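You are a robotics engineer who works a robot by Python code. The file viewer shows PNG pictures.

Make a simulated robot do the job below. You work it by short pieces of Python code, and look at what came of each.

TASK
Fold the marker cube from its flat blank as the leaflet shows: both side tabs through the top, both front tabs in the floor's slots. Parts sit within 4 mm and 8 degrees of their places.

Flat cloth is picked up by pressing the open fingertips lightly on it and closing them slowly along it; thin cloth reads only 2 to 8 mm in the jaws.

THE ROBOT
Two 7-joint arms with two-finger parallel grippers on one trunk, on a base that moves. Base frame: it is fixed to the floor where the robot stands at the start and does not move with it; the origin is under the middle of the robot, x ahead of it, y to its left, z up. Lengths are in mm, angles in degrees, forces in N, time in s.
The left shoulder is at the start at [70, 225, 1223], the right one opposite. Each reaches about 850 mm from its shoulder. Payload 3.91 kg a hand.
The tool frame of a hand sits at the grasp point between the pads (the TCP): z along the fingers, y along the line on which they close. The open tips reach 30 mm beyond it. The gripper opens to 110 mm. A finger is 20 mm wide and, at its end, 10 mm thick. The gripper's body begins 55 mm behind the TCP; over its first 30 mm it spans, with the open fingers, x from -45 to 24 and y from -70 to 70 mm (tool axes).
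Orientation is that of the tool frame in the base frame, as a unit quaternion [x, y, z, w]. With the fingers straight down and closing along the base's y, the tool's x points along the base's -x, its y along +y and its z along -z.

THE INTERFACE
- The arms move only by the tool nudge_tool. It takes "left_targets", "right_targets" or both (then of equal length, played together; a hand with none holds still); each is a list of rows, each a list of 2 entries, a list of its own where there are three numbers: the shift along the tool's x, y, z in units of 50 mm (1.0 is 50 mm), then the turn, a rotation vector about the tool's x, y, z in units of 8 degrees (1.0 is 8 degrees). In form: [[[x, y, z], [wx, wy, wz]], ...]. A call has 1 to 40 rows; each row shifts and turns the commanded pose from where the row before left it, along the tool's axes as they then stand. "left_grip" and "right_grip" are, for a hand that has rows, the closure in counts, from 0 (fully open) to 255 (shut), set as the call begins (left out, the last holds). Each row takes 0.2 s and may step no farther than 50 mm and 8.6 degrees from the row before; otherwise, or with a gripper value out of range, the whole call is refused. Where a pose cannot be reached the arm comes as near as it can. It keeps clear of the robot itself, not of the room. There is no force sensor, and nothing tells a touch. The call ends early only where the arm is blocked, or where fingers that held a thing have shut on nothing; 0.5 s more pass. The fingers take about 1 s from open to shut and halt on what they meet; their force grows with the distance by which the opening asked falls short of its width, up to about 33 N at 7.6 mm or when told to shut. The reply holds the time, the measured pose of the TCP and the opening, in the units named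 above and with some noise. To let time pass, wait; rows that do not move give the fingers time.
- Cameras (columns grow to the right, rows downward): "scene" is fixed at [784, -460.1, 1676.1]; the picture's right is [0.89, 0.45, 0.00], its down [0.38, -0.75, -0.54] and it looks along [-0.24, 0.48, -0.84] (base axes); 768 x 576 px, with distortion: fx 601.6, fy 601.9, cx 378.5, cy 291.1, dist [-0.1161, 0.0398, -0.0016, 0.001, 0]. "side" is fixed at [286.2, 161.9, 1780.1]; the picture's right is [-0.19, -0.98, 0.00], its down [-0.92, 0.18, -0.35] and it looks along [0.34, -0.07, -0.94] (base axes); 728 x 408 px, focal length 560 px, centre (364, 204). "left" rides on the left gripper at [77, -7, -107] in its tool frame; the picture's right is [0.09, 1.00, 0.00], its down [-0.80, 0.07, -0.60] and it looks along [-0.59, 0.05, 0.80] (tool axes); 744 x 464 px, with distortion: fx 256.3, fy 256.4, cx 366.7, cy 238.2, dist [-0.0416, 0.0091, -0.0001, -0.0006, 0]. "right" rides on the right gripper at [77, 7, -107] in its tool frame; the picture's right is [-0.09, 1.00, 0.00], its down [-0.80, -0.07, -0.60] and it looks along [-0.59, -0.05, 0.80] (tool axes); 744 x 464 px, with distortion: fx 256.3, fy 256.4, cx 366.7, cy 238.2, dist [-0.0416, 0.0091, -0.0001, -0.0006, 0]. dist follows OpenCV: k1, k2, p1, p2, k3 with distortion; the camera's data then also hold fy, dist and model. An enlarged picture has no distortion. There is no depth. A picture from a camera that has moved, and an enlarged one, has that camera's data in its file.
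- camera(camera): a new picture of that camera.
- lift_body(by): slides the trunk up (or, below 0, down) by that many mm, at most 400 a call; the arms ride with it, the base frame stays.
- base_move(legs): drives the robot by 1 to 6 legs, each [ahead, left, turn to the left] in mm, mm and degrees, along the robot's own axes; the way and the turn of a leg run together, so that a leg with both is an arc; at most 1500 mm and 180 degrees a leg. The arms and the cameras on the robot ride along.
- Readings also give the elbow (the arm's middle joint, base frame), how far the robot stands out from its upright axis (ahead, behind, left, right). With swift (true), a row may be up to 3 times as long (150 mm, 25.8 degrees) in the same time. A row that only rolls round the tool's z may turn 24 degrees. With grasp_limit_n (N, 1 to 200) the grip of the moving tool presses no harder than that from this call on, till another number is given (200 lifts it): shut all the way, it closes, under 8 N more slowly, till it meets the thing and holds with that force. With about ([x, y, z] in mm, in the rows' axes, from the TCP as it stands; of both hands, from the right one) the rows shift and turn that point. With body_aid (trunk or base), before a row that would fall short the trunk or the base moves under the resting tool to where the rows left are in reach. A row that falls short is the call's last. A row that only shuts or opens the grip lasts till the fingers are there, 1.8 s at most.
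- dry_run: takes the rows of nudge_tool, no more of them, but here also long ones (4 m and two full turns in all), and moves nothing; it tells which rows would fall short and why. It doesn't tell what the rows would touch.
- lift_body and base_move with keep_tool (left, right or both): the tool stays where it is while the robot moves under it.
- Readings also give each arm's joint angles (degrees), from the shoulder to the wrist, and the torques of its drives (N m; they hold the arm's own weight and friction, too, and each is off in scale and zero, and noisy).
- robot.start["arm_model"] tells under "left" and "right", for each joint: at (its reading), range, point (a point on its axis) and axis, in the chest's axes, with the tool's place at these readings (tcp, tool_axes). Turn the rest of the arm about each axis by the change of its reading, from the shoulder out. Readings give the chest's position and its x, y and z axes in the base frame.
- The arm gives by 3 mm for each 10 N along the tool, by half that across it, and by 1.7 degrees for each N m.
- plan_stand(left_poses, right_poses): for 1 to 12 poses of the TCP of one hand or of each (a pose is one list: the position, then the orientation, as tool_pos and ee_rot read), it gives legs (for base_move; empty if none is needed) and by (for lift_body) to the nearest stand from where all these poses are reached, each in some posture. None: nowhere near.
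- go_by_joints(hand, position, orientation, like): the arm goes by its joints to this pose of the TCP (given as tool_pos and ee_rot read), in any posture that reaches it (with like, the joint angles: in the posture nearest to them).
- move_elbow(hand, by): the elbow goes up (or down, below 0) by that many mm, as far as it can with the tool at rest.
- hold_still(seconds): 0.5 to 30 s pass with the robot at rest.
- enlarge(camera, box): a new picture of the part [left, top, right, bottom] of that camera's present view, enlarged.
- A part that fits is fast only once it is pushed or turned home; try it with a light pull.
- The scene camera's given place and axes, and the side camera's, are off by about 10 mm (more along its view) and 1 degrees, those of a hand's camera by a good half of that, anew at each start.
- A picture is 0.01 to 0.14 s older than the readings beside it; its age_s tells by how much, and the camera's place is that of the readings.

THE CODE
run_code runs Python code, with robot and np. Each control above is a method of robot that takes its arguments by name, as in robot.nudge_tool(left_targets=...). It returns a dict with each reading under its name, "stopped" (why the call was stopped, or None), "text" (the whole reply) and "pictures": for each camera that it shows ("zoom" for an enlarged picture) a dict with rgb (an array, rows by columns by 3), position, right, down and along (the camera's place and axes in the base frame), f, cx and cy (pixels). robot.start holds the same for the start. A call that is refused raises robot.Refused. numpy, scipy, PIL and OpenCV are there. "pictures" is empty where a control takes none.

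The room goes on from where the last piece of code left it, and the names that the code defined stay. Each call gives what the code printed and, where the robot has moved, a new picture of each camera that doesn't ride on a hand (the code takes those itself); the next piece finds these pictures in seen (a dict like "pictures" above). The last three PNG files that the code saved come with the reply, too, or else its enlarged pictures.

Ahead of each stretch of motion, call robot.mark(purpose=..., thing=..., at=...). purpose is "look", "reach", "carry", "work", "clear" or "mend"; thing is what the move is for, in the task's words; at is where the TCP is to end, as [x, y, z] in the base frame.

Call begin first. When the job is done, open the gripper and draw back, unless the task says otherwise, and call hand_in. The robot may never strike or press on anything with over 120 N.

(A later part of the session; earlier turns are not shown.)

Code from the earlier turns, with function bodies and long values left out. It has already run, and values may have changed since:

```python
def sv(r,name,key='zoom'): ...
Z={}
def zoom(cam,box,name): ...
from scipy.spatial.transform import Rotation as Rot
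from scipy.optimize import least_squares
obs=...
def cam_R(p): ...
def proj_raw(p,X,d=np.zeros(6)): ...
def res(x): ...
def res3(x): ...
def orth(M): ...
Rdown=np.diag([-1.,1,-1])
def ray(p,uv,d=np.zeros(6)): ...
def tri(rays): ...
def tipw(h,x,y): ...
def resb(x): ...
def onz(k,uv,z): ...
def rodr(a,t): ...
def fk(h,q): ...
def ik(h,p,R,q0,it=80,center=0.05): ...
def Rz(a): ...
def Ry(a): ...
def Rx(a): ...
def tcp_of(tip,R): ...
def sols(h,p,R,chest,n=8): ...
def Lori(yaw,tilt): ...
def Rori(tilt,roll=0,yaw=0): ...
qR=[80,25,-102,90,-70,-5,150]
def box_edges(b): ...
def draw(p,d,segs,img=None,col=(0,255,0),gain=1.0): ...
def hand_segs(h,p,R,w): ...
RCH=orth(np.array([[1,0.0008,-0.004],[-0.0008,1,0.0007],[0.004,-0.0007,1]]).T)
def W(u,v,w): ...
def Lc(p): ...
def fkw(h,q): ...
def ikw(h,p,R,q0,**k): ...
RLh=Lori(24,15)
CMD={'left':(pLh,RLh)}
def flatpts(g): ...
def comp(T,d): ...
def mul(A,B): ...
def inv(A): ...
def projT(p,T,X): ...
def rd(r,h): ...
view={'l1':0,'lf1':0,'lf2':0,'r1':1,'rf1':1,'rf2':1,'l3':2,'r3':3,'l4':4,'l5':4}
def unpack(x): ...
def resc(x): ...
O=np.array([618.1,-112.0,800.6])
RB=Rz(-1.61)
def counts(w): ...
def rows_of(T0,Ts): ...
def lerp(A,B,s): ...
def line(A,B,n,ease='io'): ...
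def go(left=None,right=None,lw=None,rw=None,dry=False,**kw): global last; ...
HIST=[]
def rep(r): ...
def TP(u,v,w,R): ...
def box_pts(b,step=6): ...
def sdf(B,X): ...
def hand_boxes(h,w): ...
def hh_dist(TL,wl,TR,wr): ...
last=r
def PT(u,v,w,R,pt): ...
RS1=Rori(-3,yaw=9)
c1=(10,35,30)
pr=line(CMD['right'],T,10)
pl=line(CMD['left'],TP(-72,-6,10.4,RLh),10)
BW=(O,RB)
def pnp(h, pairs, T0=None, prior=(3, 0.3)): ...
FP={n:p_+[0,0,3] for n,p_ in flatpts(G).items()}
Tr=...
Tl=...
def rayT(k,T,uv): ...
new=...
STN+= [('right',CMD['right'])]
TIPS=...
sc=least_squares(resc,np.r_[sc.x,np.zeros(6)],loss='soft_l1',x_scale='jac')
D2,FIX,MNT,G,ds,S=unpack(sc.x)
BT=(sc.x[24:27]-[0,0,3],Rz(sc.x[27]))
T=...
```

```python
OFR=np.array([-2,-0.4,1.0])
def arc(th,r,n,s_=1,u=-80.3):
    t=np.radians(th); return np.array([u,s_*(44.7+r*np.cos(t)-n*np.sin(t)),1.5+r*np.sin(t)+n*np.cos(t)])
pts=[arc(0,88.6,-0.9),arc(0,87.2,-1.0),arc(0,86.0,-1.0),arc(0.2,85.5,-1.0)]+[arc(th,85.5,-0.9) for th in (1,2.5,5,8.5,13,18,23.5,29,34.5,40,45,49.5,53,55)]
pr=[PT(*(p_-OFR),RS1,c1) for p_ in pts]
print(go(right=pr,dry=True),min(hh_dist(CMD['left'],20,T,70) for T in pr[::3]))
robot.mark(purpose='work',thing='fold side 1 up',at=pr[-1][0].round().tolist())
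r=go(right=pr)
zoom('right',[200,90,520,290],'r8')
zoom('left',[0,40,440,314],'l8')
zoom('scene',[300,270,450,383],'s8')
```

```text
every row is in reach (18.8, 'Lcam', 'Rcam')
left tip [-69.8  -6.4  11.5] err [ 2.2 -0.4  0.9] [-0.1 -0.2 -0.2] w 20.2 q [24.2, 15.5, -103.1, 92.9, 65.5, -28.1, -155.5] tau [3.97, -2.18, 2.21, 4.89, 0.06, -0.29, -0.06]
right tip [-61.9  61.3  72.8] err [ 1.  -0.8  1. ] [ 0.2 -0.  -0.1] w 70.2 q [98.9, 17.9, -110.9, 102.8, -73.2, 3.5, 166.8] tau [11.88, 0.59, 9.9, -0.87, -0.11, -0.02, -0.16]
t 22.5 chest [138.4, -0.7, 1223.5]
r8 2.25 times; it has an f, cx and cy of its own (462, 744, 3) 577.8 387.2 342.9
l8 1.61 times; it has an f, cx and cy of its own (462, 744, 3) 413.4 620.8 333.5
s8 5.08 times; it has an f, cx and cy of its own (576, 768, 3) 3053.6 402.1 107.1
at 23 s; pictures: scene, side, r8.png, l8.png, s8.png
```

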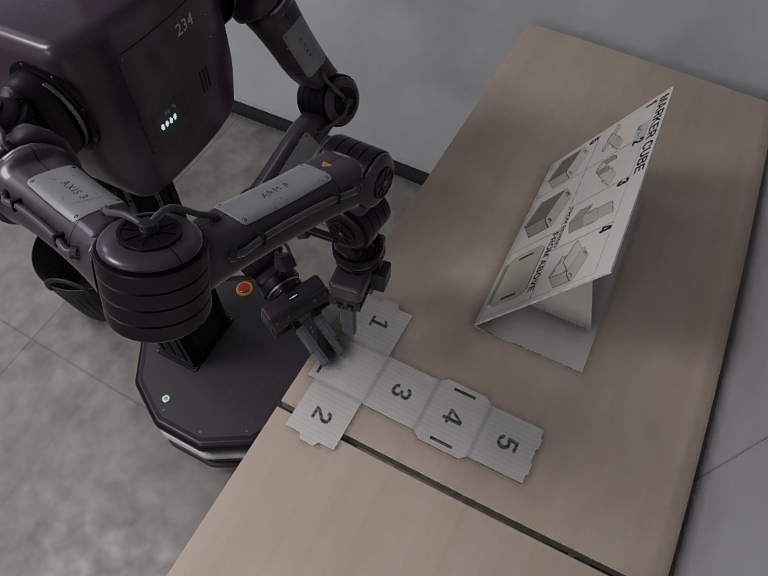

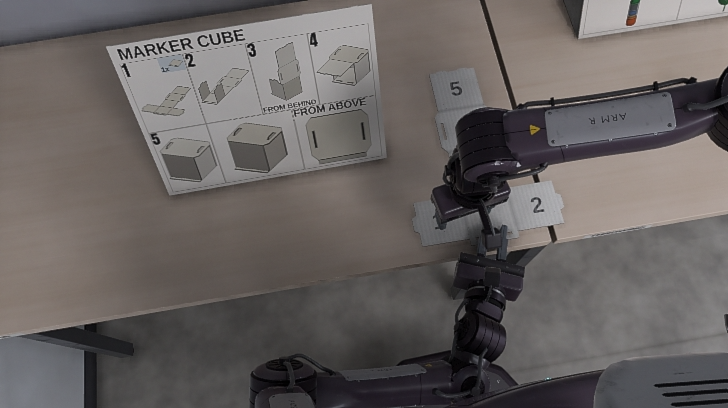

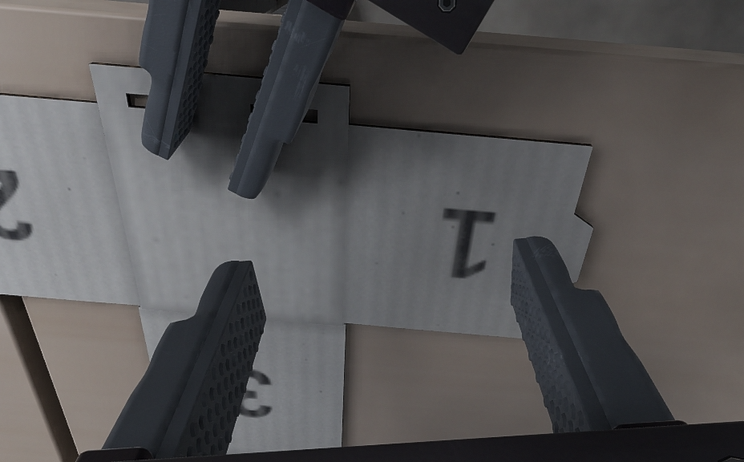

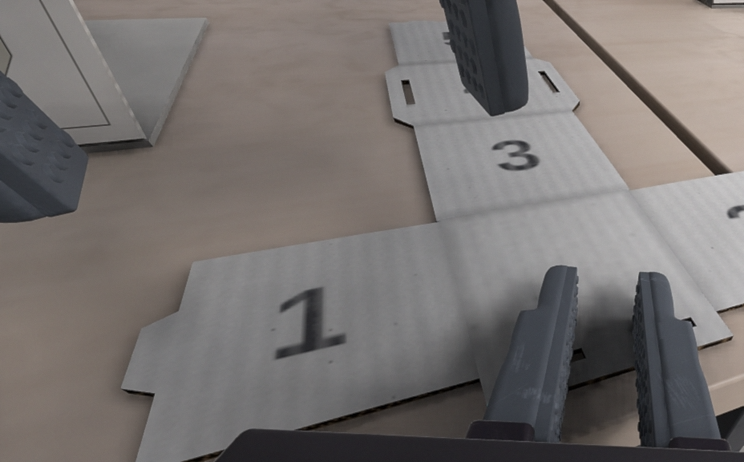

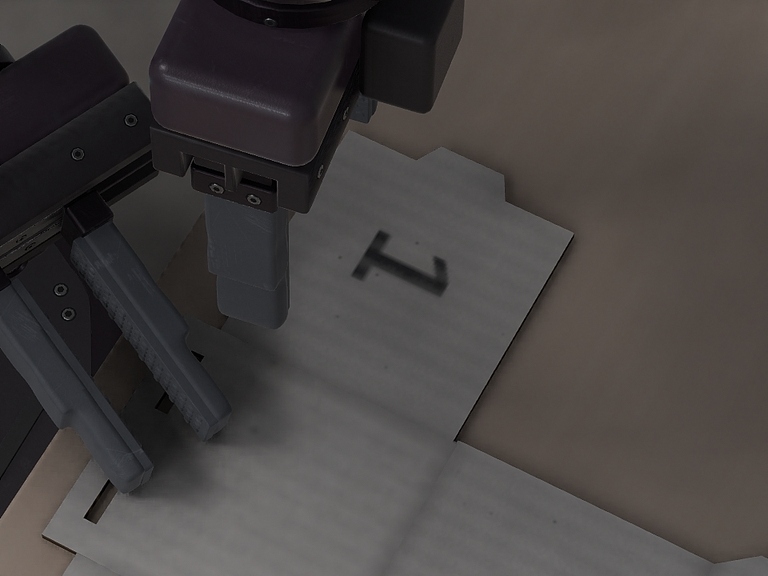

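```python
HG=dict(hv=44.7,h3=1.5,h4=90.9,h5=180.0,hz=1.5)
def hingeT(p,R): p=np.array(p,float); return (p-R@p,R)
def frames(x,H=None):
    # x: du,dv,dw,rx,ry,rz,a1,a2,a3,a4,a5  -> panel frames in world
    H=H or HG
    Rb=Rot.from_rotvec(np.radians(x[3:6])).as_matrix(); c=np.array([-44,0,0.])
    F=mul(BW0,(np.array(x[:3])+c-Rb@c,Rb)); z=H['hz']
    f={0:F,1:mul(F,hingeT([0,H['hv'],z],Rx(x[6]))),2:mul(F,hingeT([0,-H['hv'],z],Rx(-x[7]))),3:mul(F,hingeT([H['h3'],0,z],Ry(-x[8])))}
    f[4]=mul(f[3],hingeT([H['h4'],0,z],Ry(-x[9]))); f[5]=mul(f[4],hingeT([H['h5'],0,z],Ry(-x[10]))); return f
BW0=BT
g=G
def mir(L): return [(a,-b) for a,b in L][::-1]
side=[(g['sf'],44.7),(g['sb'],44.7),(g['sb'],g['sv']),(g['tb0'],g['sv']),(g['tb'],g['tv']),(g['tf'],g['tv']),(g['tf0'],g['sv']),(g['sf'],g['sv'])]
rect=lambda a,b,c,d:[(a,c),(b,c),(b,d),(a,d)]
for uv in ((670,337),(676,348),(659,395),(646,397),(623,456),(629,467),(609,516),(597,519)):
    c,w=rayT('s3',FIX['scene'],uv); X=c+w*(BT[0][2]+3-c[2])/w[2]; print(((X-BT[0])@BT[1]).round(1),end=' ')
def fitpts(pairs,x0,free,cams=None):
    x0=np.array(x0,float)
    def f(y):
        x=x0.copy();x[free]=y;F=frames(x)
        return np.concatenate([projT(Z[k],cams[k] if cams and k in cams else FIX['scene' if k[0]=='s' else 'side'],F[pn][0]+F[pn][1]@X)[0]-uv for k,uv,pn,X in pairs])
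    s=least_squares(f,x0[free],loss='soft_l1');x=x0.copy();x[free]=s.x;print('fit',x.round(2),'res',s.fun.round(1));return x
FP={n:p_+[0,0,3] for n,p_ in flatpts(G).items()}
zoom('scene',[275,350,415,455],'s9');zoom('scene',[400,365,560,485],'s10');zoom('left',[0,80,124,200],'l9')
```

```text
[267.3  33.3   3. ] [270.3  30.7   3. ] [270.7  13.5   3. ] [267.2  10.9   3. ] [267.3 -10.5   3. ] [270.1 -12.9   3. ] [269.9 -30.4   3. ] [266.9 -33.    3. ] s9 5.38 times; it has an f, cx and cy of its own (576, 768, 3) 3236.0 567.3 -317.3
s10 4.63 times; it has an f, cx and cy of its own (576, 768, 3) 2784.8 -95.4 -342.9
l9 3.66 times; it has an f, cx and cy of its own (462, 744, 3) 938.2 1476.6 605.8
at 23 s; pictures: s9.png, s10.png, l9.png
```

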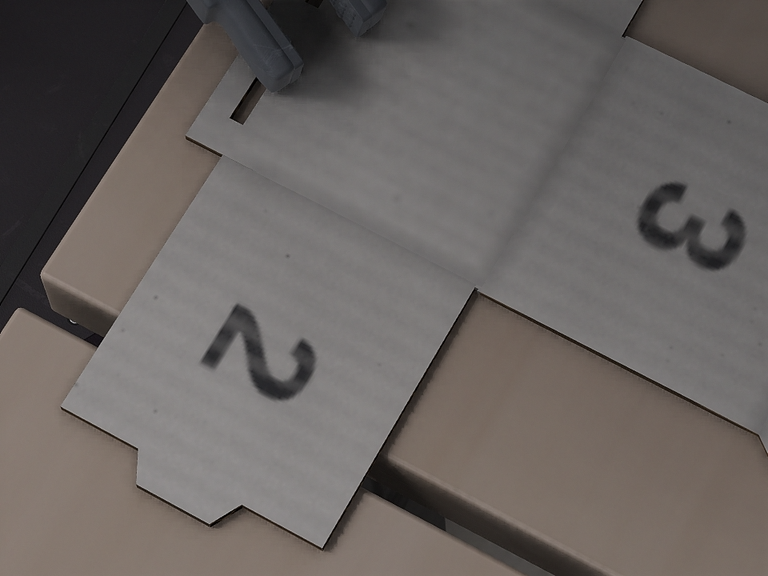

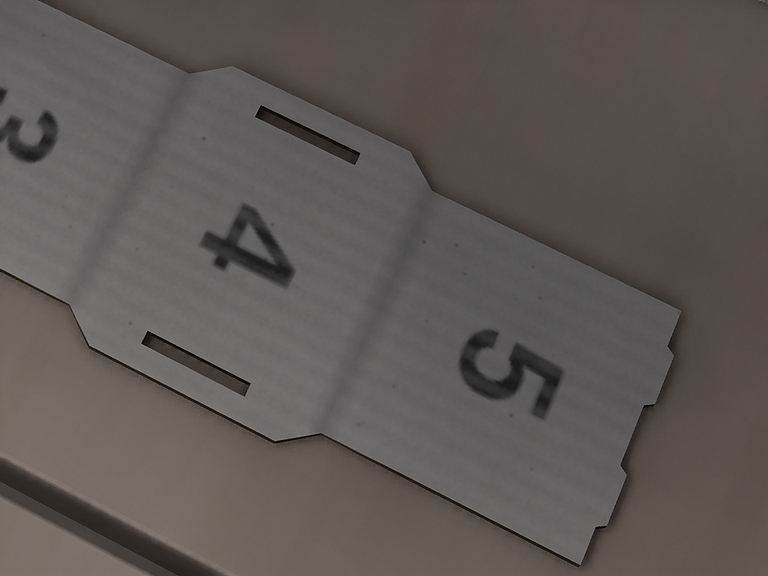

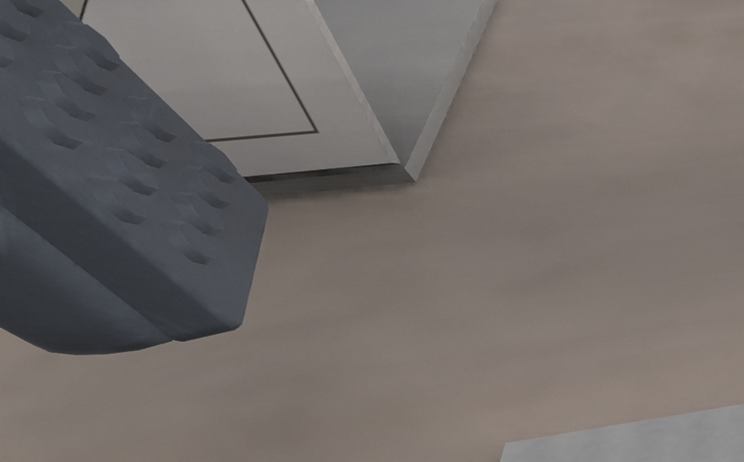

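```python
prs=[('s9',(185,136),0,FP['F2']),('s9',(61,407),2,FP['A2f']),('s9',(323,546),2,FP['A2b']),('s9',(475,288),0,FP['B2']),('s9',(623,35),0,FP['B1']),('s10',(680,311),5,FP['E1']),('s10',(580,565),5,FP['E2']),('s10',(89,347),4,FP['W2a']),
('s8',(574,233),1,FP['A1b']),('s8',(443,147),1,FP['T1f']),('s8',(504,174),1,FP['T1b']),('s8',(455,440),0,FP['B1']),('s8',(42,535),0,FP['F2'])]
X=fitpts(prs,np.zeros(11),[0,1,5,6])
fitpts([(k,uv,1 if n in('A1b','T1f','T1b','A1f') else 0,FP[n]) for n in ('F2','A2f','A2b','B2','B1','E1','E2','W2a','A1b','T1f','T1b') for k,uv in obs[n].items() if k[0]=='s'],np.zeros(11),[0,1,5,6])
def force(h,q,dtau,pt=(0,0,30)):
    t,R,pts,axs=fk(h,q); J=np.cross(axs,t+R@np.array(pt)-pts)/1000
    F,*_=np.linalg.lstsq(J,-np.array(dtau),rcond=None); return (RCH@F).round(1),(J@F+dtau).round(2)
print(force('left',last['left_joint angles'],np.array(last['left_joint torques'])-[6.36,-3.84,4.27,7.38,0.43,0.87,-0.11]))
print(force('left',last['left_joint angles'],np.array(last['left_joint torques'])-[5.14,-3.49,3.21,6.05,0.56,0.63,-0.08]))
for r_ in HIST[-1:]:
    for h in CMD:
        t,R,_=fkw(h,r_[h+'_joint angles']); print(h,Lc(t+30*R[:,2]).round(1),Lc(CMD[h][0]+30*CMD[h][1][:,2]).round(1))
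```

```text
fit [ 0.23 -1.71  0.    0.    0.   -0.23  0.24  0.    0.    0.    0.  ] res [ 0.5  0.2 -0.3 -1.  -0.9  1.7  0.4  0.6  0.5 -0.1  0.3  0.7 -0.4 -0.3
  0.9 -1.1 -0.  -0.1 -1.2 -0.6 -0.1  0.8  0.2 -0.6 -0.2  0. ]
fit [ 0.05 -0.06  0.    0.    0.    0.02  0.11  0.    0.    0.    0.  ] res [-0.3 -0.   0.1  0.4 -0.3 -0.8 -0.3  1.6 -0.3  0.5  0.5  0.3 -0.4 -1.
  0.2 -0.5  0.3  0.3  0.1  0.   0.1 -1.1  0.8 -0.5 -0.4  0.  -0.   0.4]
(array([0.2, 0.5, 7.1]), array([ 0.08, -0.24, -0.32, -0.37,  0.53,  0.15,  0.05]))
(array([-0. , -0. ,  3.9]), array([ 0.16,  0.07, -0.12,  0.1 , -0.08, -0.16,  0.02]))
left [-71.7  -6.2  12.5] [-72.   -6.   10.4]
right [-63.6  61.2  72.6] [-63.   61.9  71.9]
at 23 s; pictures: none, as the robot has not moved
```

```python
def setblank(x):
    global O,RB,BW,XS
    XS=np.array(x); F=frames(XS)[0]; yaw=np.degrees(np.arctan2(F[1][1,0],F[1][0,0])); RB=Rz(yaw); O=np.array([F[0][0],F[0][1],BW0[0][2]]); BW=(O,RB)
setblank(X); print(O)
def Rl(tilt=0,yaw=0,pitch=0): return RB@Ry(pitch)@Rx(tilt)@Rz(yaw)@Rdown
# true minus commanded, in blank axes
OFR=np.array([-1.2,-0.6,0.7])
T=TP(*(np.array([-43,119,-0.3])-OFR),Rl(yaw=90))
A=CMD['right']; n=16; s_=0.5-0.5*np.cos(np.pi*np.arange(1,n+1)/n)
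pr=[(A[0]+(T[0]-A[0])*[k,k,k**2],lerp(A,T,k)[1]) for k in s_]
print(go(right=pr,dry=True),min(hh_dist(CMD['left'],20,T_,100) for T_ in pr[::3]))
robot.mark(purpose='mend',thing='side 1',at=T[0].round().tolist())
r=go(right=pr,rw=100)
zoom('right',[200,70,540,280],'r10')
zoom('left',[0,130,330,335],'l10')
zoom('scene',[320,270,450,368],'s11')
```

```text
[ 618.8111068  -114.06938414  800.33777425]
every row is in reach (36.3, 'Lbody', 'Rcar+')
left tip [-70.6  -4.4  11.9] err [ 2.1 -0.1  1. ] [-0.2 -0.4 -0.1] w 20.2 q [24.3, 15.6, -103.1, 93.1, 65.6, -28.3, -155.7] tau [4.0, -2.04, 2.36, 4.83, 0.06, -0.26, -0.07]
right tip [-4.260e+01  1.187e+02  1.000e-01] err [-0.9 -0.9  1.1] [-0.  -0.2  0.2] w 100.3 q [98.3, 2.6, -125.8, 88.2, -54.7, 9.1, 87.7] tau [12.5, 0.59, 8.41, -1.73, -0.19, 0.15, -0.15]
t 26.1 chest [138.3, 0.6, 1223.8]
r10 2.12 times; it has an f, cx and cy of its own (462, 744, 3) 543.6 363.9 369.7
l10 2.14 times; it has an f, cx and cy of its own (462, 744, 3) 549.1 822.5 243.5
s11 5.86 times; it has an f, cx and cy of its own (576, 768, 3) 3524.5 345.7 123.7
at 26 s; pictures: scene, side, r10.png, l10.png, s11.png
```

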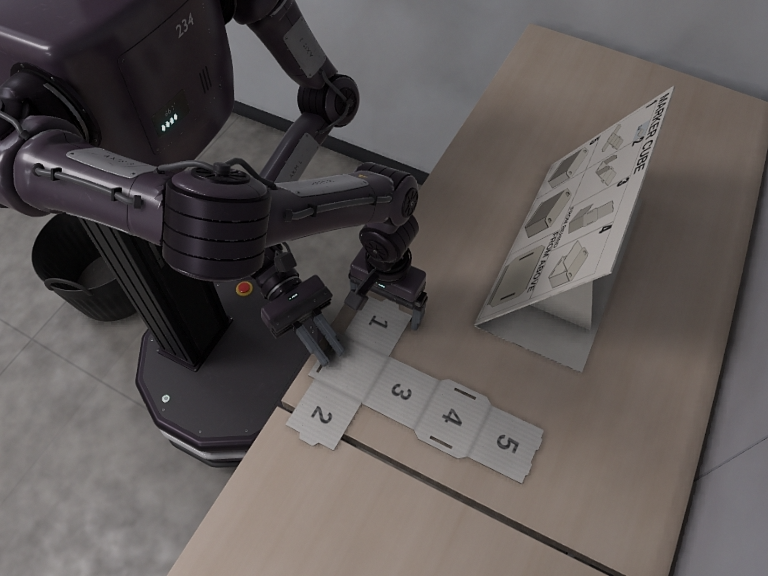

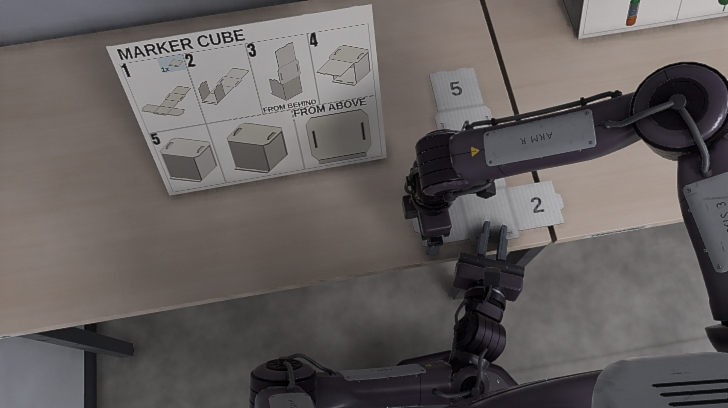

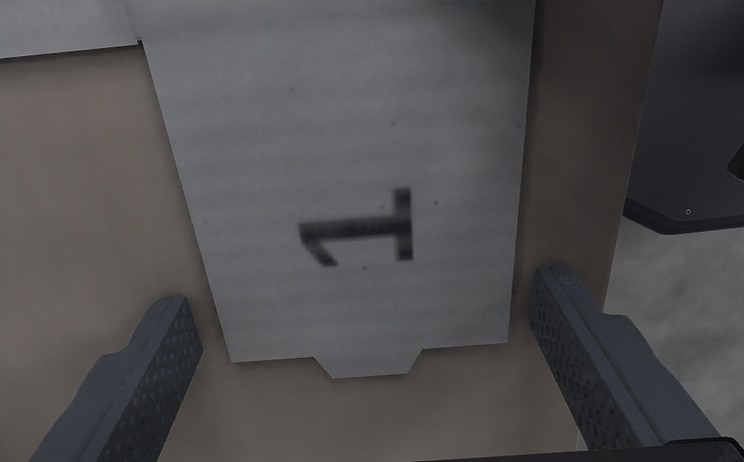

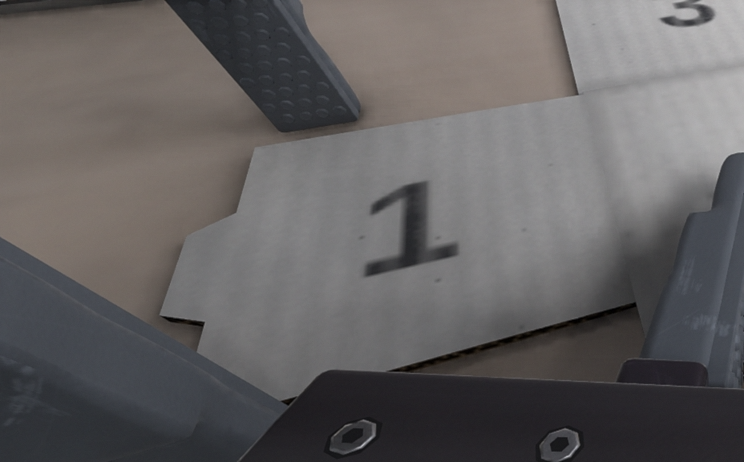

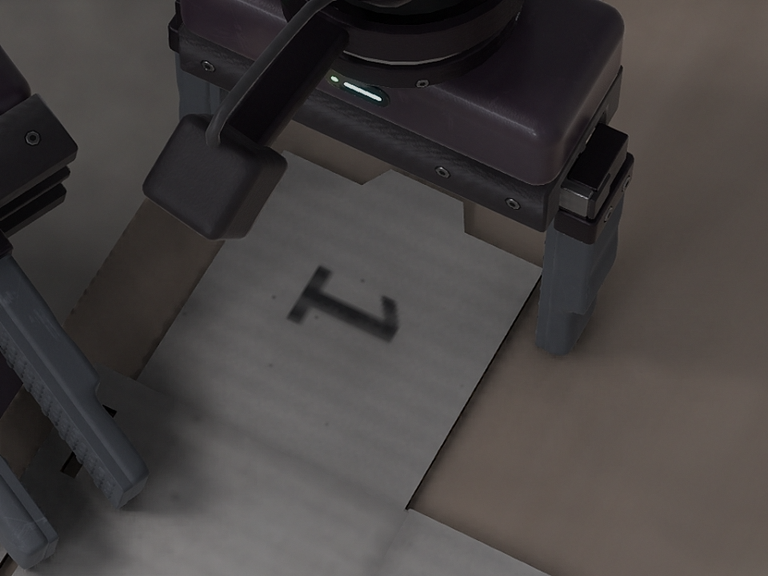

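```python
Tr=pnp('right',[('r10',uv,FP[n]) for n,uv in {'B1':(141,40),'A1b':(231,362),'T1b0':(314,356),'T1b':(333,378),'T1f':(408,373),'T1f0':(421,349),'A1f':(507,343)}.items()])
print([(Tr[0]+Tr[1]@[a,b,30]).round(1) for a in(10,-10) for b in (50.15,-50.15)])
CL=mul(S[6],MNT['left']); CLb=mul(inv(BW),CL)
print(tri([rayT('l10',CLb,(360,120)),rayT('r10',mul(Tr,MNT['right']),(186,296))]),tri([rayT('l10',CLb,(281,133)),rayT('r10',mul(Tr,MNT['right']),(203,350))]))
def fkrep():
    for h in CMD:
        t,R,_=fkw(h,last[h+'_joint angles']); print(h,'fk',Lc(t+30*R[:,2]).round(1),'cmd',Lc(CMD[h][0]+30*CMD[h][1][:,2]).round(1))
fkrep(); np.set_printoptions(suppress=True)
zoom('left',[90,150,214,227],'l11')
```

```text
right true-cmd at tip [-0.22 -1.29  1.66] [-0.05  0.    0.45] res 2.4
[array([-92.1, 107.9,   0.7]), array([  8.2, 108.7,   0.7]), array([-92.2, 127.9,   0.7]), array([  8.1, 128.7,   0.7])]
(array([  8.06896818, 108.44881468,   0.76576667]), [0.6, 0.6]) (array([  8.05369295, 127.93350957,   0.57489148]), [0.2, 0.2])
left fk [-71.9  -3.6  13.5] cmd [-72.7  -4.3  10.7]
right fk [-42.4 119.5   1.6] cmd [-41.8 119.6  -1. ]
l11 5.59 times; it has an f, cx and cy of its own (462, 744, 3) 1433.5 1609.0 518.9
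at 26 s; pictures: l11.png
```

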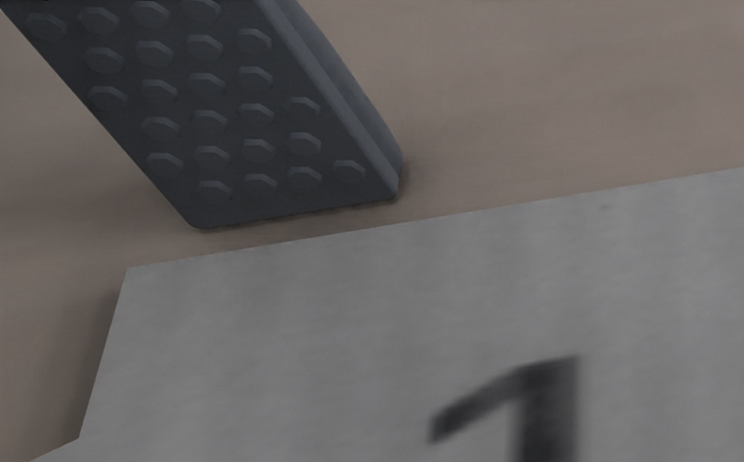

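```python
def about(T,p,R): 
    # rotate pose T about local point p by local rotation R
    Rw=RB@R@RB.T; c=W(*p); return (c+Rw@(T[0]-c),Rw@T[1])
def shift(T,d): return (T[0]+RB@np.array(d,float),T[1])
def ease(n): return 0.5-0.5*np.cos(np.pi*np.arange(1,n+1)/n)
T0=shift(CMD['right'],[-1,0,0.3])
pr=[about(shift(T0,[0,0,0.7]),[0,45.7,1.1],Rx(50*k)) for k in ease(14)]
print(go(right=[T0]+pr,dry=True),min(hh_dist(CMD['left'],20,T_,86) for T_ in pr[1::3]))
robot.mark(purpose='work',thing='fold side 1 up',at=pr[-1][0].round().tolist())
r=go(right=[T0]*7,rw=0,grasp_limit_n=12)
if 82<r['right_width']<87:
    r=go(right=pr)
zoom('right',[200,70,540,280],'r11')
zoom('left',[0,40,440,314],'l12')
zoom('scene',[300,270,450,383],'s12')
```

```text
every row is in reach (22.0, 'Lbody', 'Rfin+')
left tip [-70.5  -4.4  11.9] err [ 2.2 -0.1  1. ] [-0.2 -0.4 -0.1] w 20.2 q [24.3, 15.6, -103.1, 93.2, 65.6, -28.3, -155.7] tau [4.16, -2.15, 2.3, 4.64, 0.06, -0.27, -0.03]
right tip [-43.3 118.6   0.6] err [-0.5 -1.1  1.3] [0.2 0.2 0.3] w 84.9 q [98.3, 2.9, -125.7, 88.7, -54.7, 9.0, 87.7] tau [13.06, 1.13, 8.88, -1.49, -0.36, 0.09, -0.14]
t 27.9 chest [138.5, 0.7, 1223.8]
left tip [-71.1  -4.9  12.1] err [ 1.6 -0.7  1.2] [-0.1 -0.3  0. ] w 20.1 q [24.3, 15.6, -103.1, 93.1, 65.5, -28.2, -155.6] tau [3.82, -2.11, 2.31, 4.95, 0.05, -0.32, -0.06]
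right tip [-42.8  93.8  57.5] err [ 0.  -0.3  0.5] [ 0.  -0.   0.1] w 84.9 q [89.6, 47.6, -123.7, 106.0, -14.3, 17.5, 60.9] tau [11.18, -0.32, 11.38, 1.24, 2.26, 0.88, 0.09]
t 31.5 chest [138.3, -1.4, 1222.1]
r11 2.12 times; it has an f, cx and cy of its own (462, 744, 3) 543.6 363.9 369.7
l12 1.61 times; it has an f, cx and cy of its own (462, 744, 3) 413.4 620.8 333.5
s12 5.08 times; it has an f, cx and cy of its own (576, 768, 3) 3053.6 402.1 107.1
at 32 s; pictures: scene, side, r11.png, l12.png, s12.png
```

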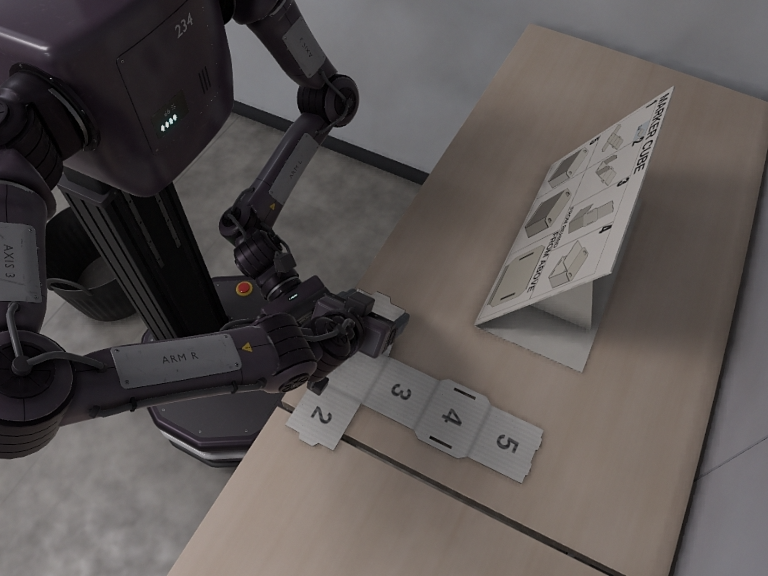

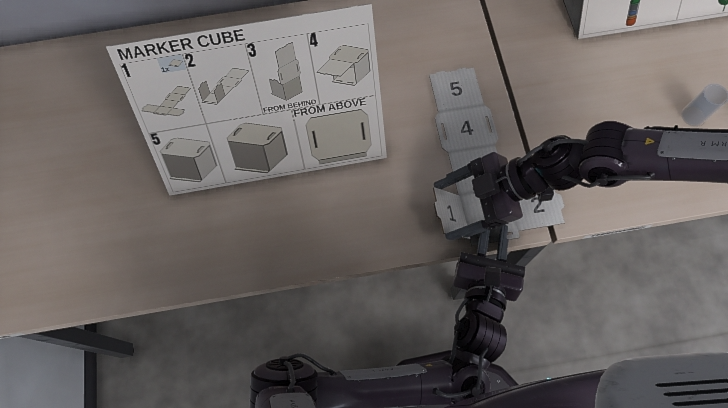

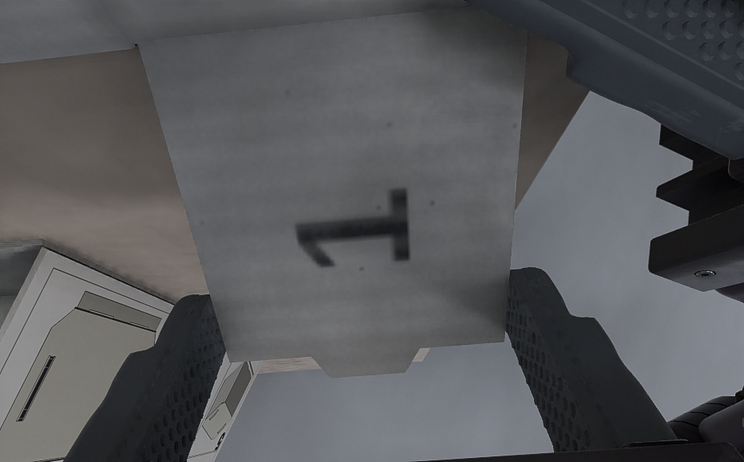

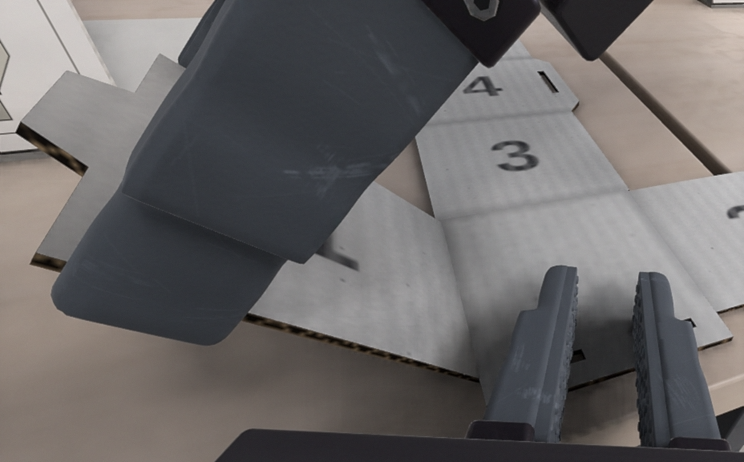

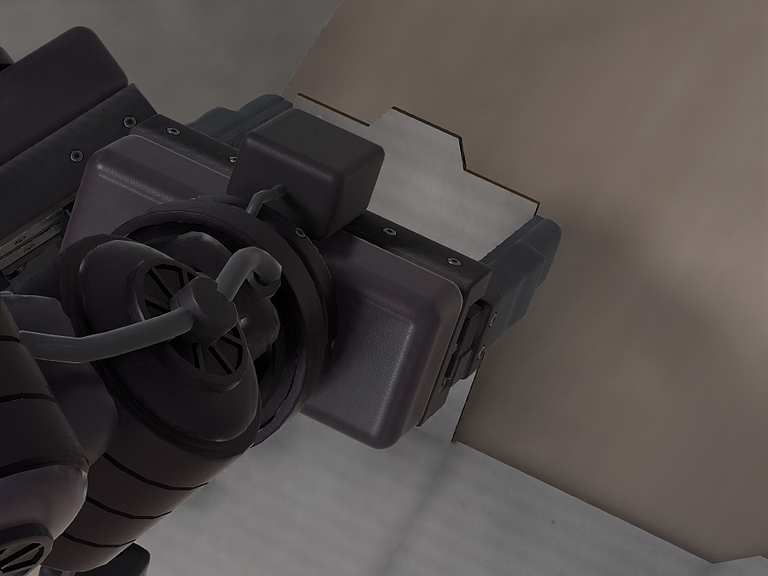

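```python
robot.mark(purpose='work',thing='fold side 1 up',at=CMD['right'][0].round().tolist())
r=go(right=[CMD['right']],rw=96)
zoom('side',[400,165,530,250],'d13')
zoom('left',[0,40,440,314],'l13')
zoom('scene',[300,270,450,383],'s13')
```

```text
left tip [-71.2  -4.8  12.1] err [ 1.5 -0.6  1.2] [-0.1 -0.3  0. ] w 20.2 q [24.3, 15.6, -103.1, 93.0, 65.5, -28.2, -155.6] tau [4.06, -2.02, 2.33, 4.79, 0.04, -0.32, -0.07]
right tip [-44.   94.1  58.2] err [-1.1  0.   1.2] [0.  0.1 0.2] w 96.4 q [89.6, 47.5, -123.6, 106.0, -14.3, 17.4, 61.1] tau [10.33, 0.48, 10.34, 0.43, 1.77, 0.59, -0.12]
t 32.5 chest [138.0, -1.3, 1222.1]
d13 4.80 times; it has an f, cx and cy of its own (408, 728, 3) 2690.3 -120.8 187.2
l13 1.61 times; it has an f, cx and cy of its own (462, 744, 3) 413.4 620.8 333.5
s13 5.08 times; it has an f, cx and cy of its own (576, 768, 3) 3053.6 402.1 107.1
at 32 s; pictures: scene, side, d13.png, l13.png, s13.png
```

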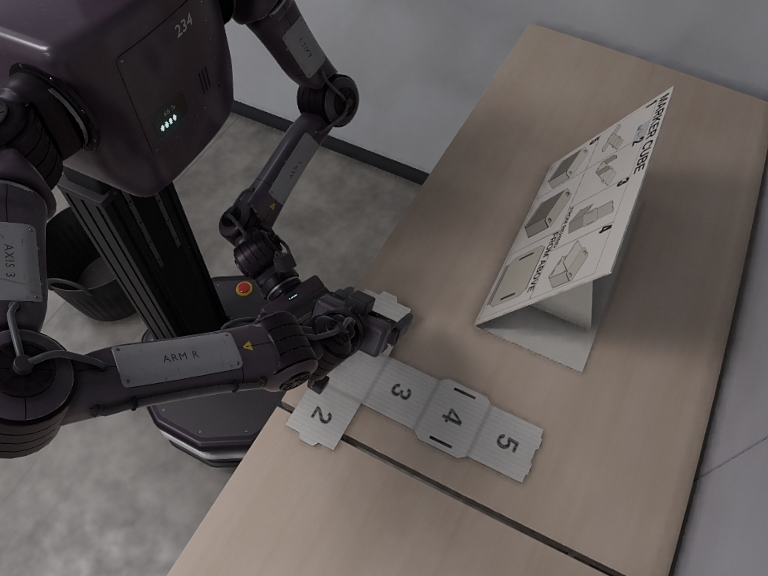

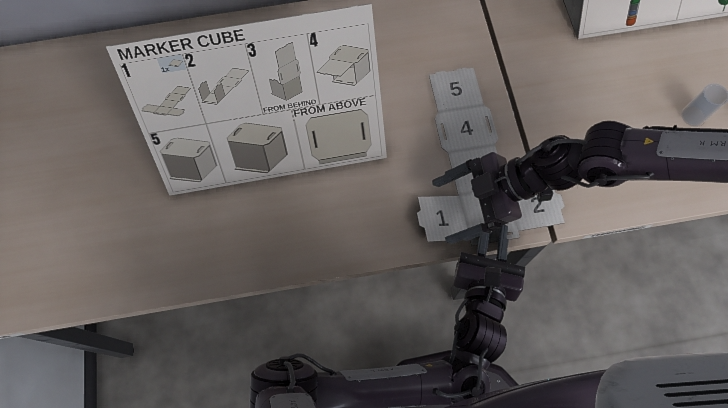

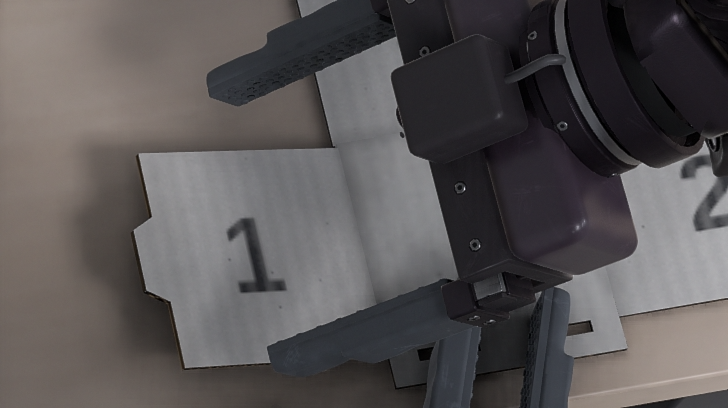

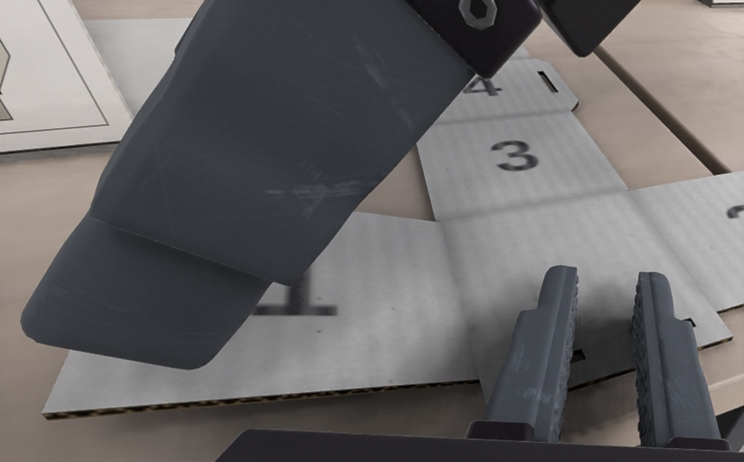

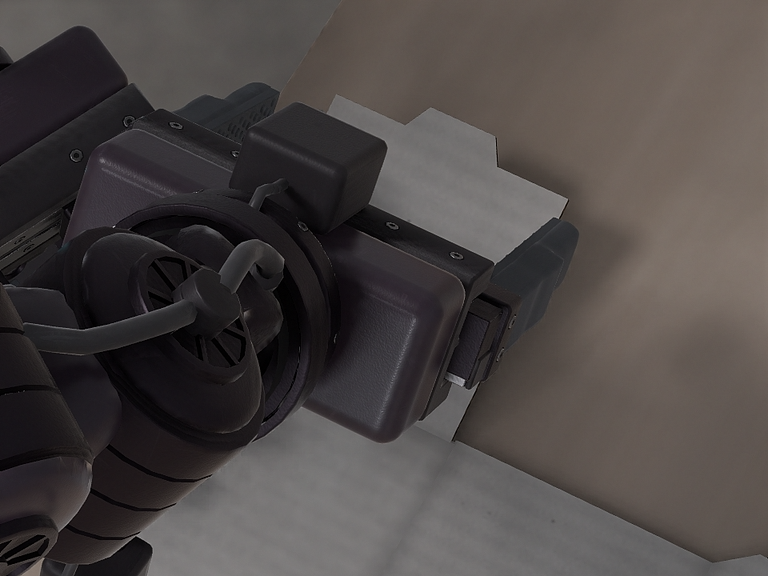

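```python
cl={k:CL for k in ('l8','l10','l12','l13','l7','l6')}
p50=[('s12',(298,96),1,FP['A1f']),('s12',(538,205),1,FP['A1b']),('s12',(392,108),1,FP['T1f']),('s12',(459,139),1,FP['T1b']),('s12',(454,440),0,FP['B1']),('l12',(37,254),1,FP['A1f']),('l12',(21,122),1,FP['T1f']),('l12',(67,71),1,FP['T1b']),('l12',(87,166),1,FP['T1f0']),('l12',(160,54),1,FP['A1b'])]
x50=fitpts(p50,XS,[0,1,6],cl)
p25=[('s13',(337,95),1,FP['A1f']),('s13',(568,200),1,FP['A1b']),('s13',(431,107),1,FP['T1f']),('s13',(495,136),1,FP['T1b']),('s13',(454,440),0,FP['B1']),('l13',(42,413),1,FP['A1f']),('d13',(138,153),1,FP['A1b']),('d13',(184,367),1,FP['A1f']),('d13',(133,230),1,FP['T1b']),('d13',(147,290),1,FP['T1f']),('d13',(394,387),0,FP['F1']),('d13',(627,348),0,FP['F2'])]
x25=fitpts(p25,XS,[0,1,6],cl)
for k,x_,a,b in(('l12',x50,(37,254),(30,263)),('l12',x50,(21,122),(15,133))):
    F=frames(x_)[1]; C=mul(inv(F),CL); q=[]
    for uv in(a,b):
        c,w=rayT(k,C,uv); u0=-85.6 if a[0]==37 else -54.8; q.append(c+w*(u0-c[0])/w[0])
    print(np.round(q,2))
zoom('left',[250,230,374,307],'l14');zoom('left',[0,250,124,327],'l15')
```

```text
fit [-0.04 -1.48  0.    0.    0.   -0.23 49.93  0.    0.    0.    0.  ] res [-0.8 -1.6  0.2 -0.2  0.2  0.4  0.1 -0.1  0.7 -1.5 -0.4 -0.6  0.5  0.2
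  0.   0.1  1.9  2.4 -0.5 -0.5]
fit [-0.4  -1.67  0.    0.    0.   -0.23 20.89  0.    0.    0.    0.  ] res [ 0.  -1.3  0.6 -0.7  1.   0.1  1.1  0.2 -0.5 -1.5  0.9 -1.   0.6  0.4
  0.5  0.8  0.3  0.1 -1.2 -0.4  0.6  0.8 -0.3  1. ]
[[-85.6  131.52   2.84]
 [-85.6  131.68   0.53]]
[[-54.8  140.61   3.03]
 [-54.8  140.67   0.24]]
l14 5.93 times; it has an f, cx and cy of its own (462, 744, 3) 1521.0 700.0 48.9
l15 5.56 times; it has an f, cx and cy of its own (462, 744, 3) 1425.1 2134.7 -61.9
at 32 s; pictures: l14.png, l15.png
```

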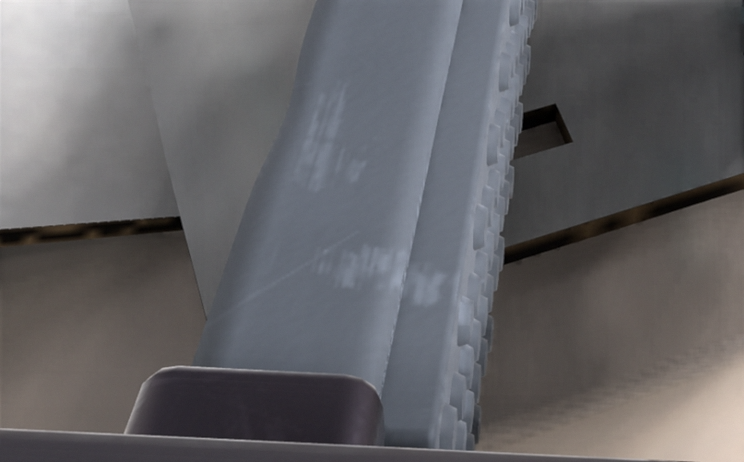

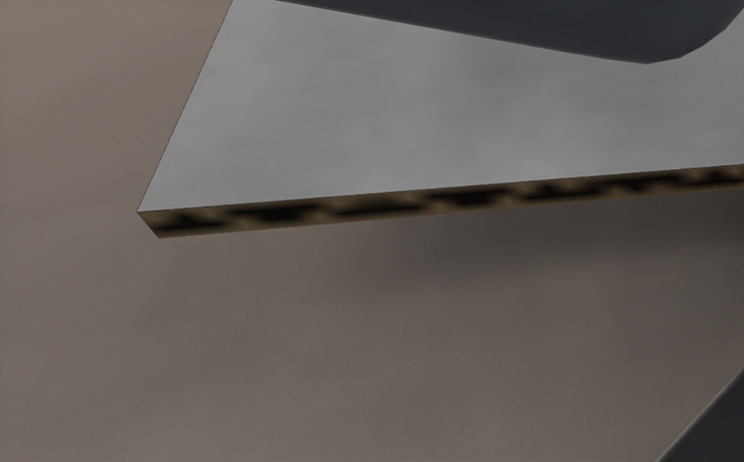

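```python
HG['hz']=1.75; XS[:2]=[-0.1,-1.65]; XS[6]=20.9; setblank(XS)
from scipy.interpolate import PchipInterpolator, CubicSpline
def spline(P_,n,e=True):
    P_=np.array(P_,float); d=np.r_[0,np.cumsum(np.linalg.norm(np.diff(P_,axis=0),axis=1))]
    return PchipInterpolator(d/d[-1],P_)(ease(n) if e else np.arange(1,n+1)/n)
OFR=np.array([-0.5,-0.8,0.8])
def sidept(th,r,n=-1.25):
    t=np.radians(th); return np.array([44.7+r*np.cos(t)-n*np.sin(t),1.75+r*np.sin(t)+n*np.cos(t)])
def pushpt(th):
    # (v,w) of the finger's inner lower edge
    if th>=90: return sidept(th,76)
    e=sidept(th,87); return e-[0,np.interp(th,[20,55,90],[21,12,11])]
def TS(v,w,tilt=0,s_=1,u=-43): return TP(*(np.array([u,s_*v,w])-OFR),Rl(tilt=tilt,yaw=90))
a=spline([[93.3,57.8,50],[122,52,22],[139,36,5],[140.5,13,0]],12)
p1=[TS(*k) for k in a]
ths=[21,24,29,36,44,53,63,73,83,93,102,110,116,119,120,120]
p2=[TS(*(pushpt(t)+[10,0])) for t in ths]+[TS(*(pushpt(t)+[10,0])) for t in (117,110,100,90,81,75,73)]
print(go(right=p1+p2,dry=True),min(hh_dist(CMD['left'],20,T_,50) for T_ in (p1+p2)[1::3]),len(p1+p2))
robot.mark(purpose='work',thing='fold side 1 up',at=p2[-1][0].round().tolist())
r=go(left=[CMD['left']],lw=4,right=p1+p2,rw=50)
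zoom('side',[400,165,530,250],'d16')
zoom('left',[60,0,500,330],'l16')
zoom('right',[170,100,570,350],'r16')
```

```text
every row is in reach (39.5, 'Lfin-', 'Rtip+') 35
left tip [-72.   -4.1  12.3] err [0.4 0.3 1.3] [-0.3 -0.4 -0.1] w 3.5 q [24.2, 15.5, -103.2, 92.9, 65.6, -28.0, -155.6] tau [4.13, -2.15, 2.47, 4.93, 0.08, -0.27, -0.08]
right tip [-43.3  81.9  74.1] err [-0.7 -0.3  1.8] [ 0.1  0.1 -0. ] w 49.9 q [108.7, 11.7, -123.0, 99.8, -58.5, 13.1, 88.5] tau [11.83, 1.49, 8.34, -1.82, -0.1, -0.05, -0.14]
t 40.5 chest [137.7, 1.1, 1222.4]
d16 4.80 times; it has an f, cx and cy of its own (408, 728, 3) 2690.3 -120.8 187.2
l16 1.34 times; it has an f, cx and cy of its own (462, 744, 3) 342.8 493.7 333.4
r16 1.79 times; it has an f, cx and cy of its own (462, 744, 3) 458.5 364.9 255.4
at 41 s; pictures: scene, side, d16.png, l16.png, r16.png
```

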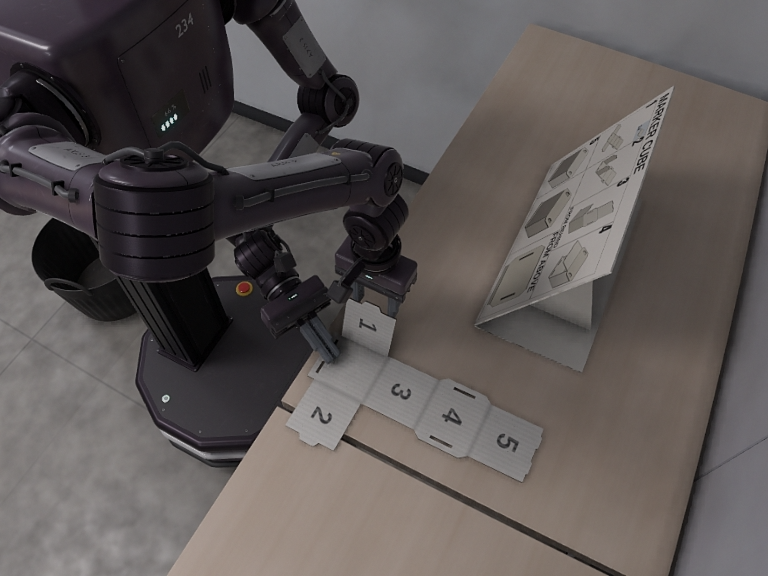

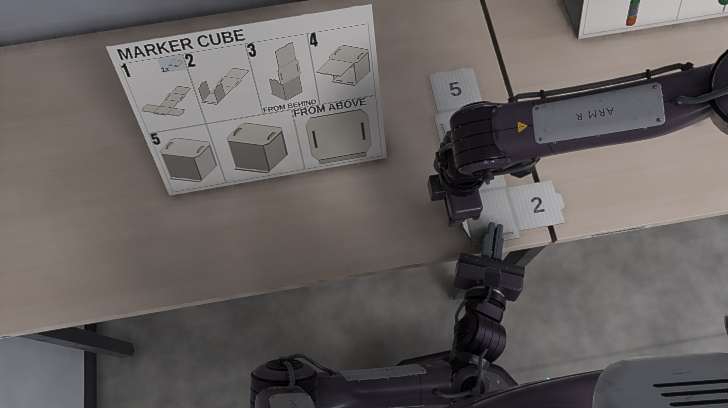

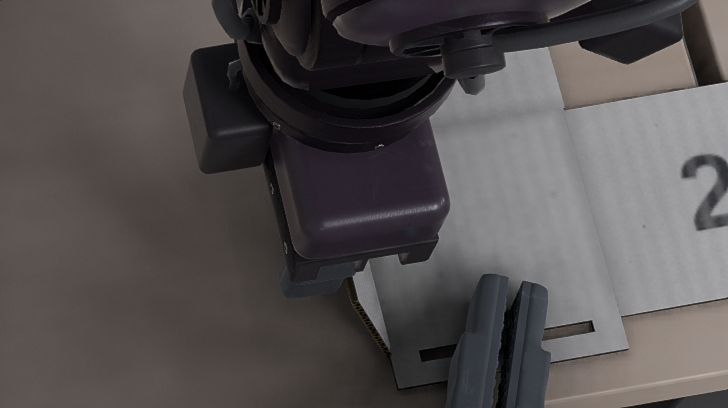

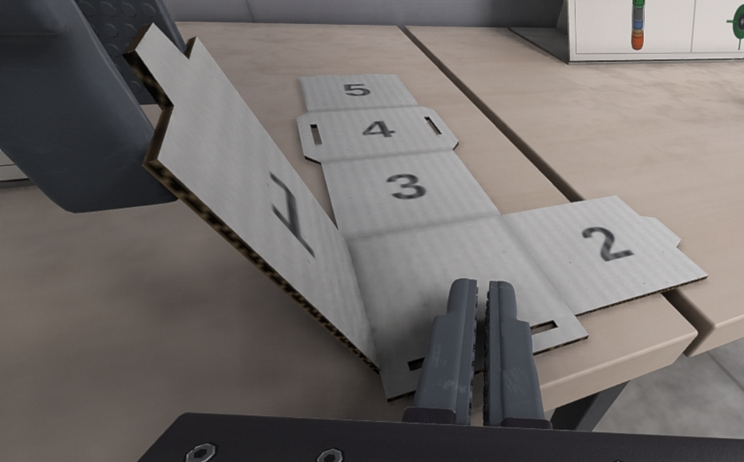

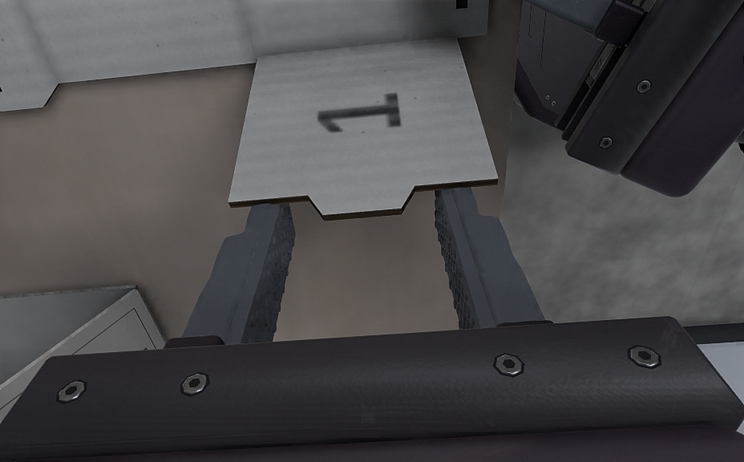

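```python
cl['l16']=CL
x=fitpts([('l16',(157,159),1,FP['A1f']),('l16',(174,104),1,FP['T1f0']),('l16',(135,50),1,FP['T1f']),('l16',(153,22),1,FP['T1b']),('l16',(197,36),1,FP['A1b']),('l16',(589,336),0,FP['F2']),('l16',(386,398),0,FP['F1'])],XS,[6],cl)
fkrep()
zoom('right',[270,170,394,247],'r17');zoom('right',[350,165,474,242],'r18');zoom('left',[90,40,214,170],'l17')
```

```text
fit [-0.1  -1.65  0.    0.    0.   -0.23 74.1   0.    0.    0.    0.  ] res [-1.4  0.6 -0.3  1.9  0.7 -0.4  0.7  0.1  0.5 -1.  -4.4 -1.3 -6.  -0.2]
left fk [-72.6  -4.7  12.9] cmd [-72.4  -4.4  10.7]
right fk [-43.8  82.1  74.5] cmd [-42.5  82.1  72.3]
r17 5.95 times; it has an f, cx and cy of its own (462, 744, 3) 1526.1 580.5 408.9
r18 5.93 times; it has an f, cx and cy of its own (462, 744, 3) 1521.0 99.7 439.0
l17 3.34 times; it has an f, cx and cy of its own (462, 744, 3) 857.2 1115.3 693.5
at 41 s; pictures: r17.png, r18.png, l17.png
```

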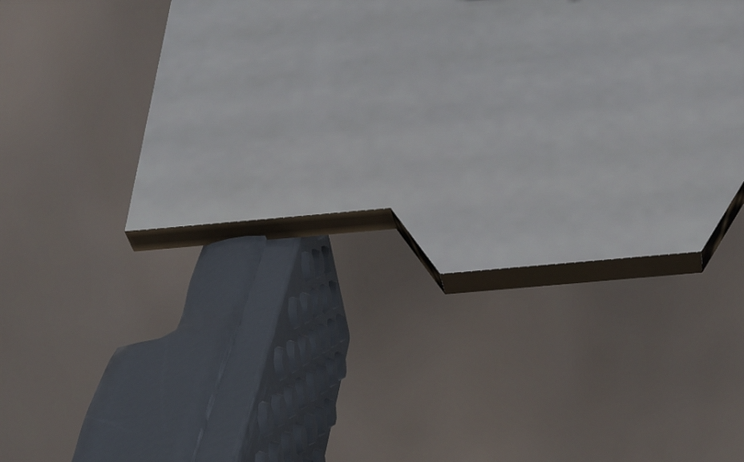

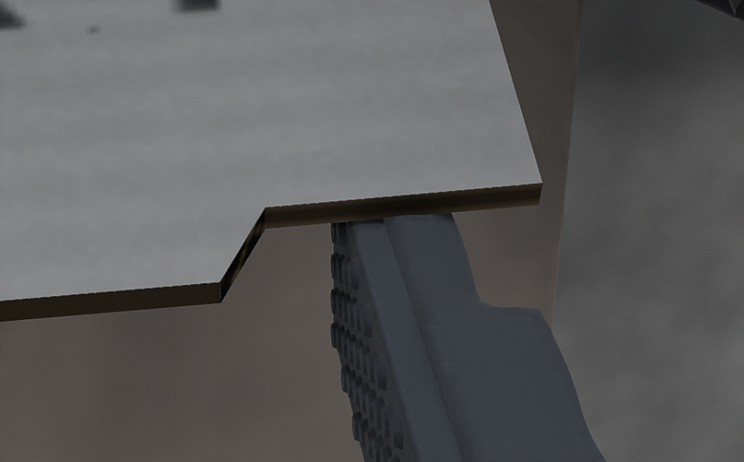

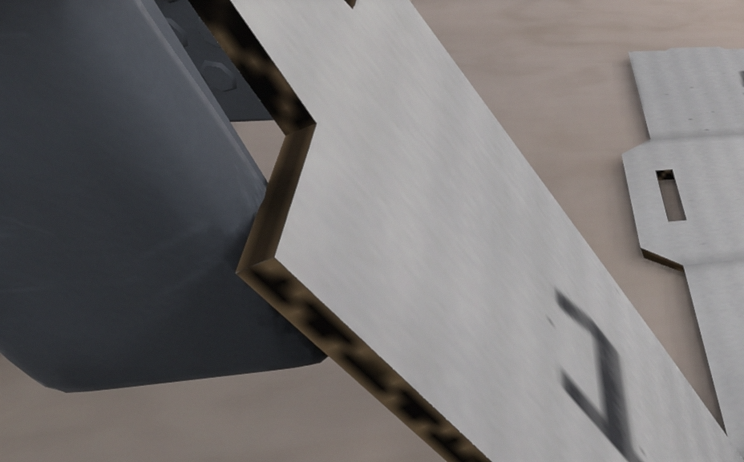

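```python
F=frames(x); rel=lambda pn,X:(lambda T:T[0]+T[1]@X)(mul(inv(BW),F[pn]))
prs=[('r17',(125,231),'A1b'),('r17',(391,208),'T1b0'),('r17',(441,273),'T1b'),('r17',(701,252),'T1f'),('r18',(219,282),'T1f'),('r18',(265,207),'T1f0'),('r18',(543,183),'A1f')]
Tr=pnp('right',[(k,uv,rel(1,FP[n])) for k,uv,n in prs]+[('r16',(258,58),rel(1,np.array([-0.5,45.65,3]))),('r16',(457,38),rel(1,np.array([-85.6,45.65,3])))],prior=(3,1))
for n in('A1b','A1f'): print((rel(1,FP[n]-[0,0,2.5])-Tr[0])@Tr[1])
print(Tr[0]+30*Tr[1][:,2])
```

```text
right true-cmd at tip [ 0.31 -2.21  1.47] [ 0.81  0.17 -0.36] res 2.4
[  9.79648553 -41.76228323  18.53510981]
[10.32642636 43.42395161 18.78427868]
[-42.1905522   79.92531987  73.76332532]
at 41 s; pictures: none, as the robot has not moved
```

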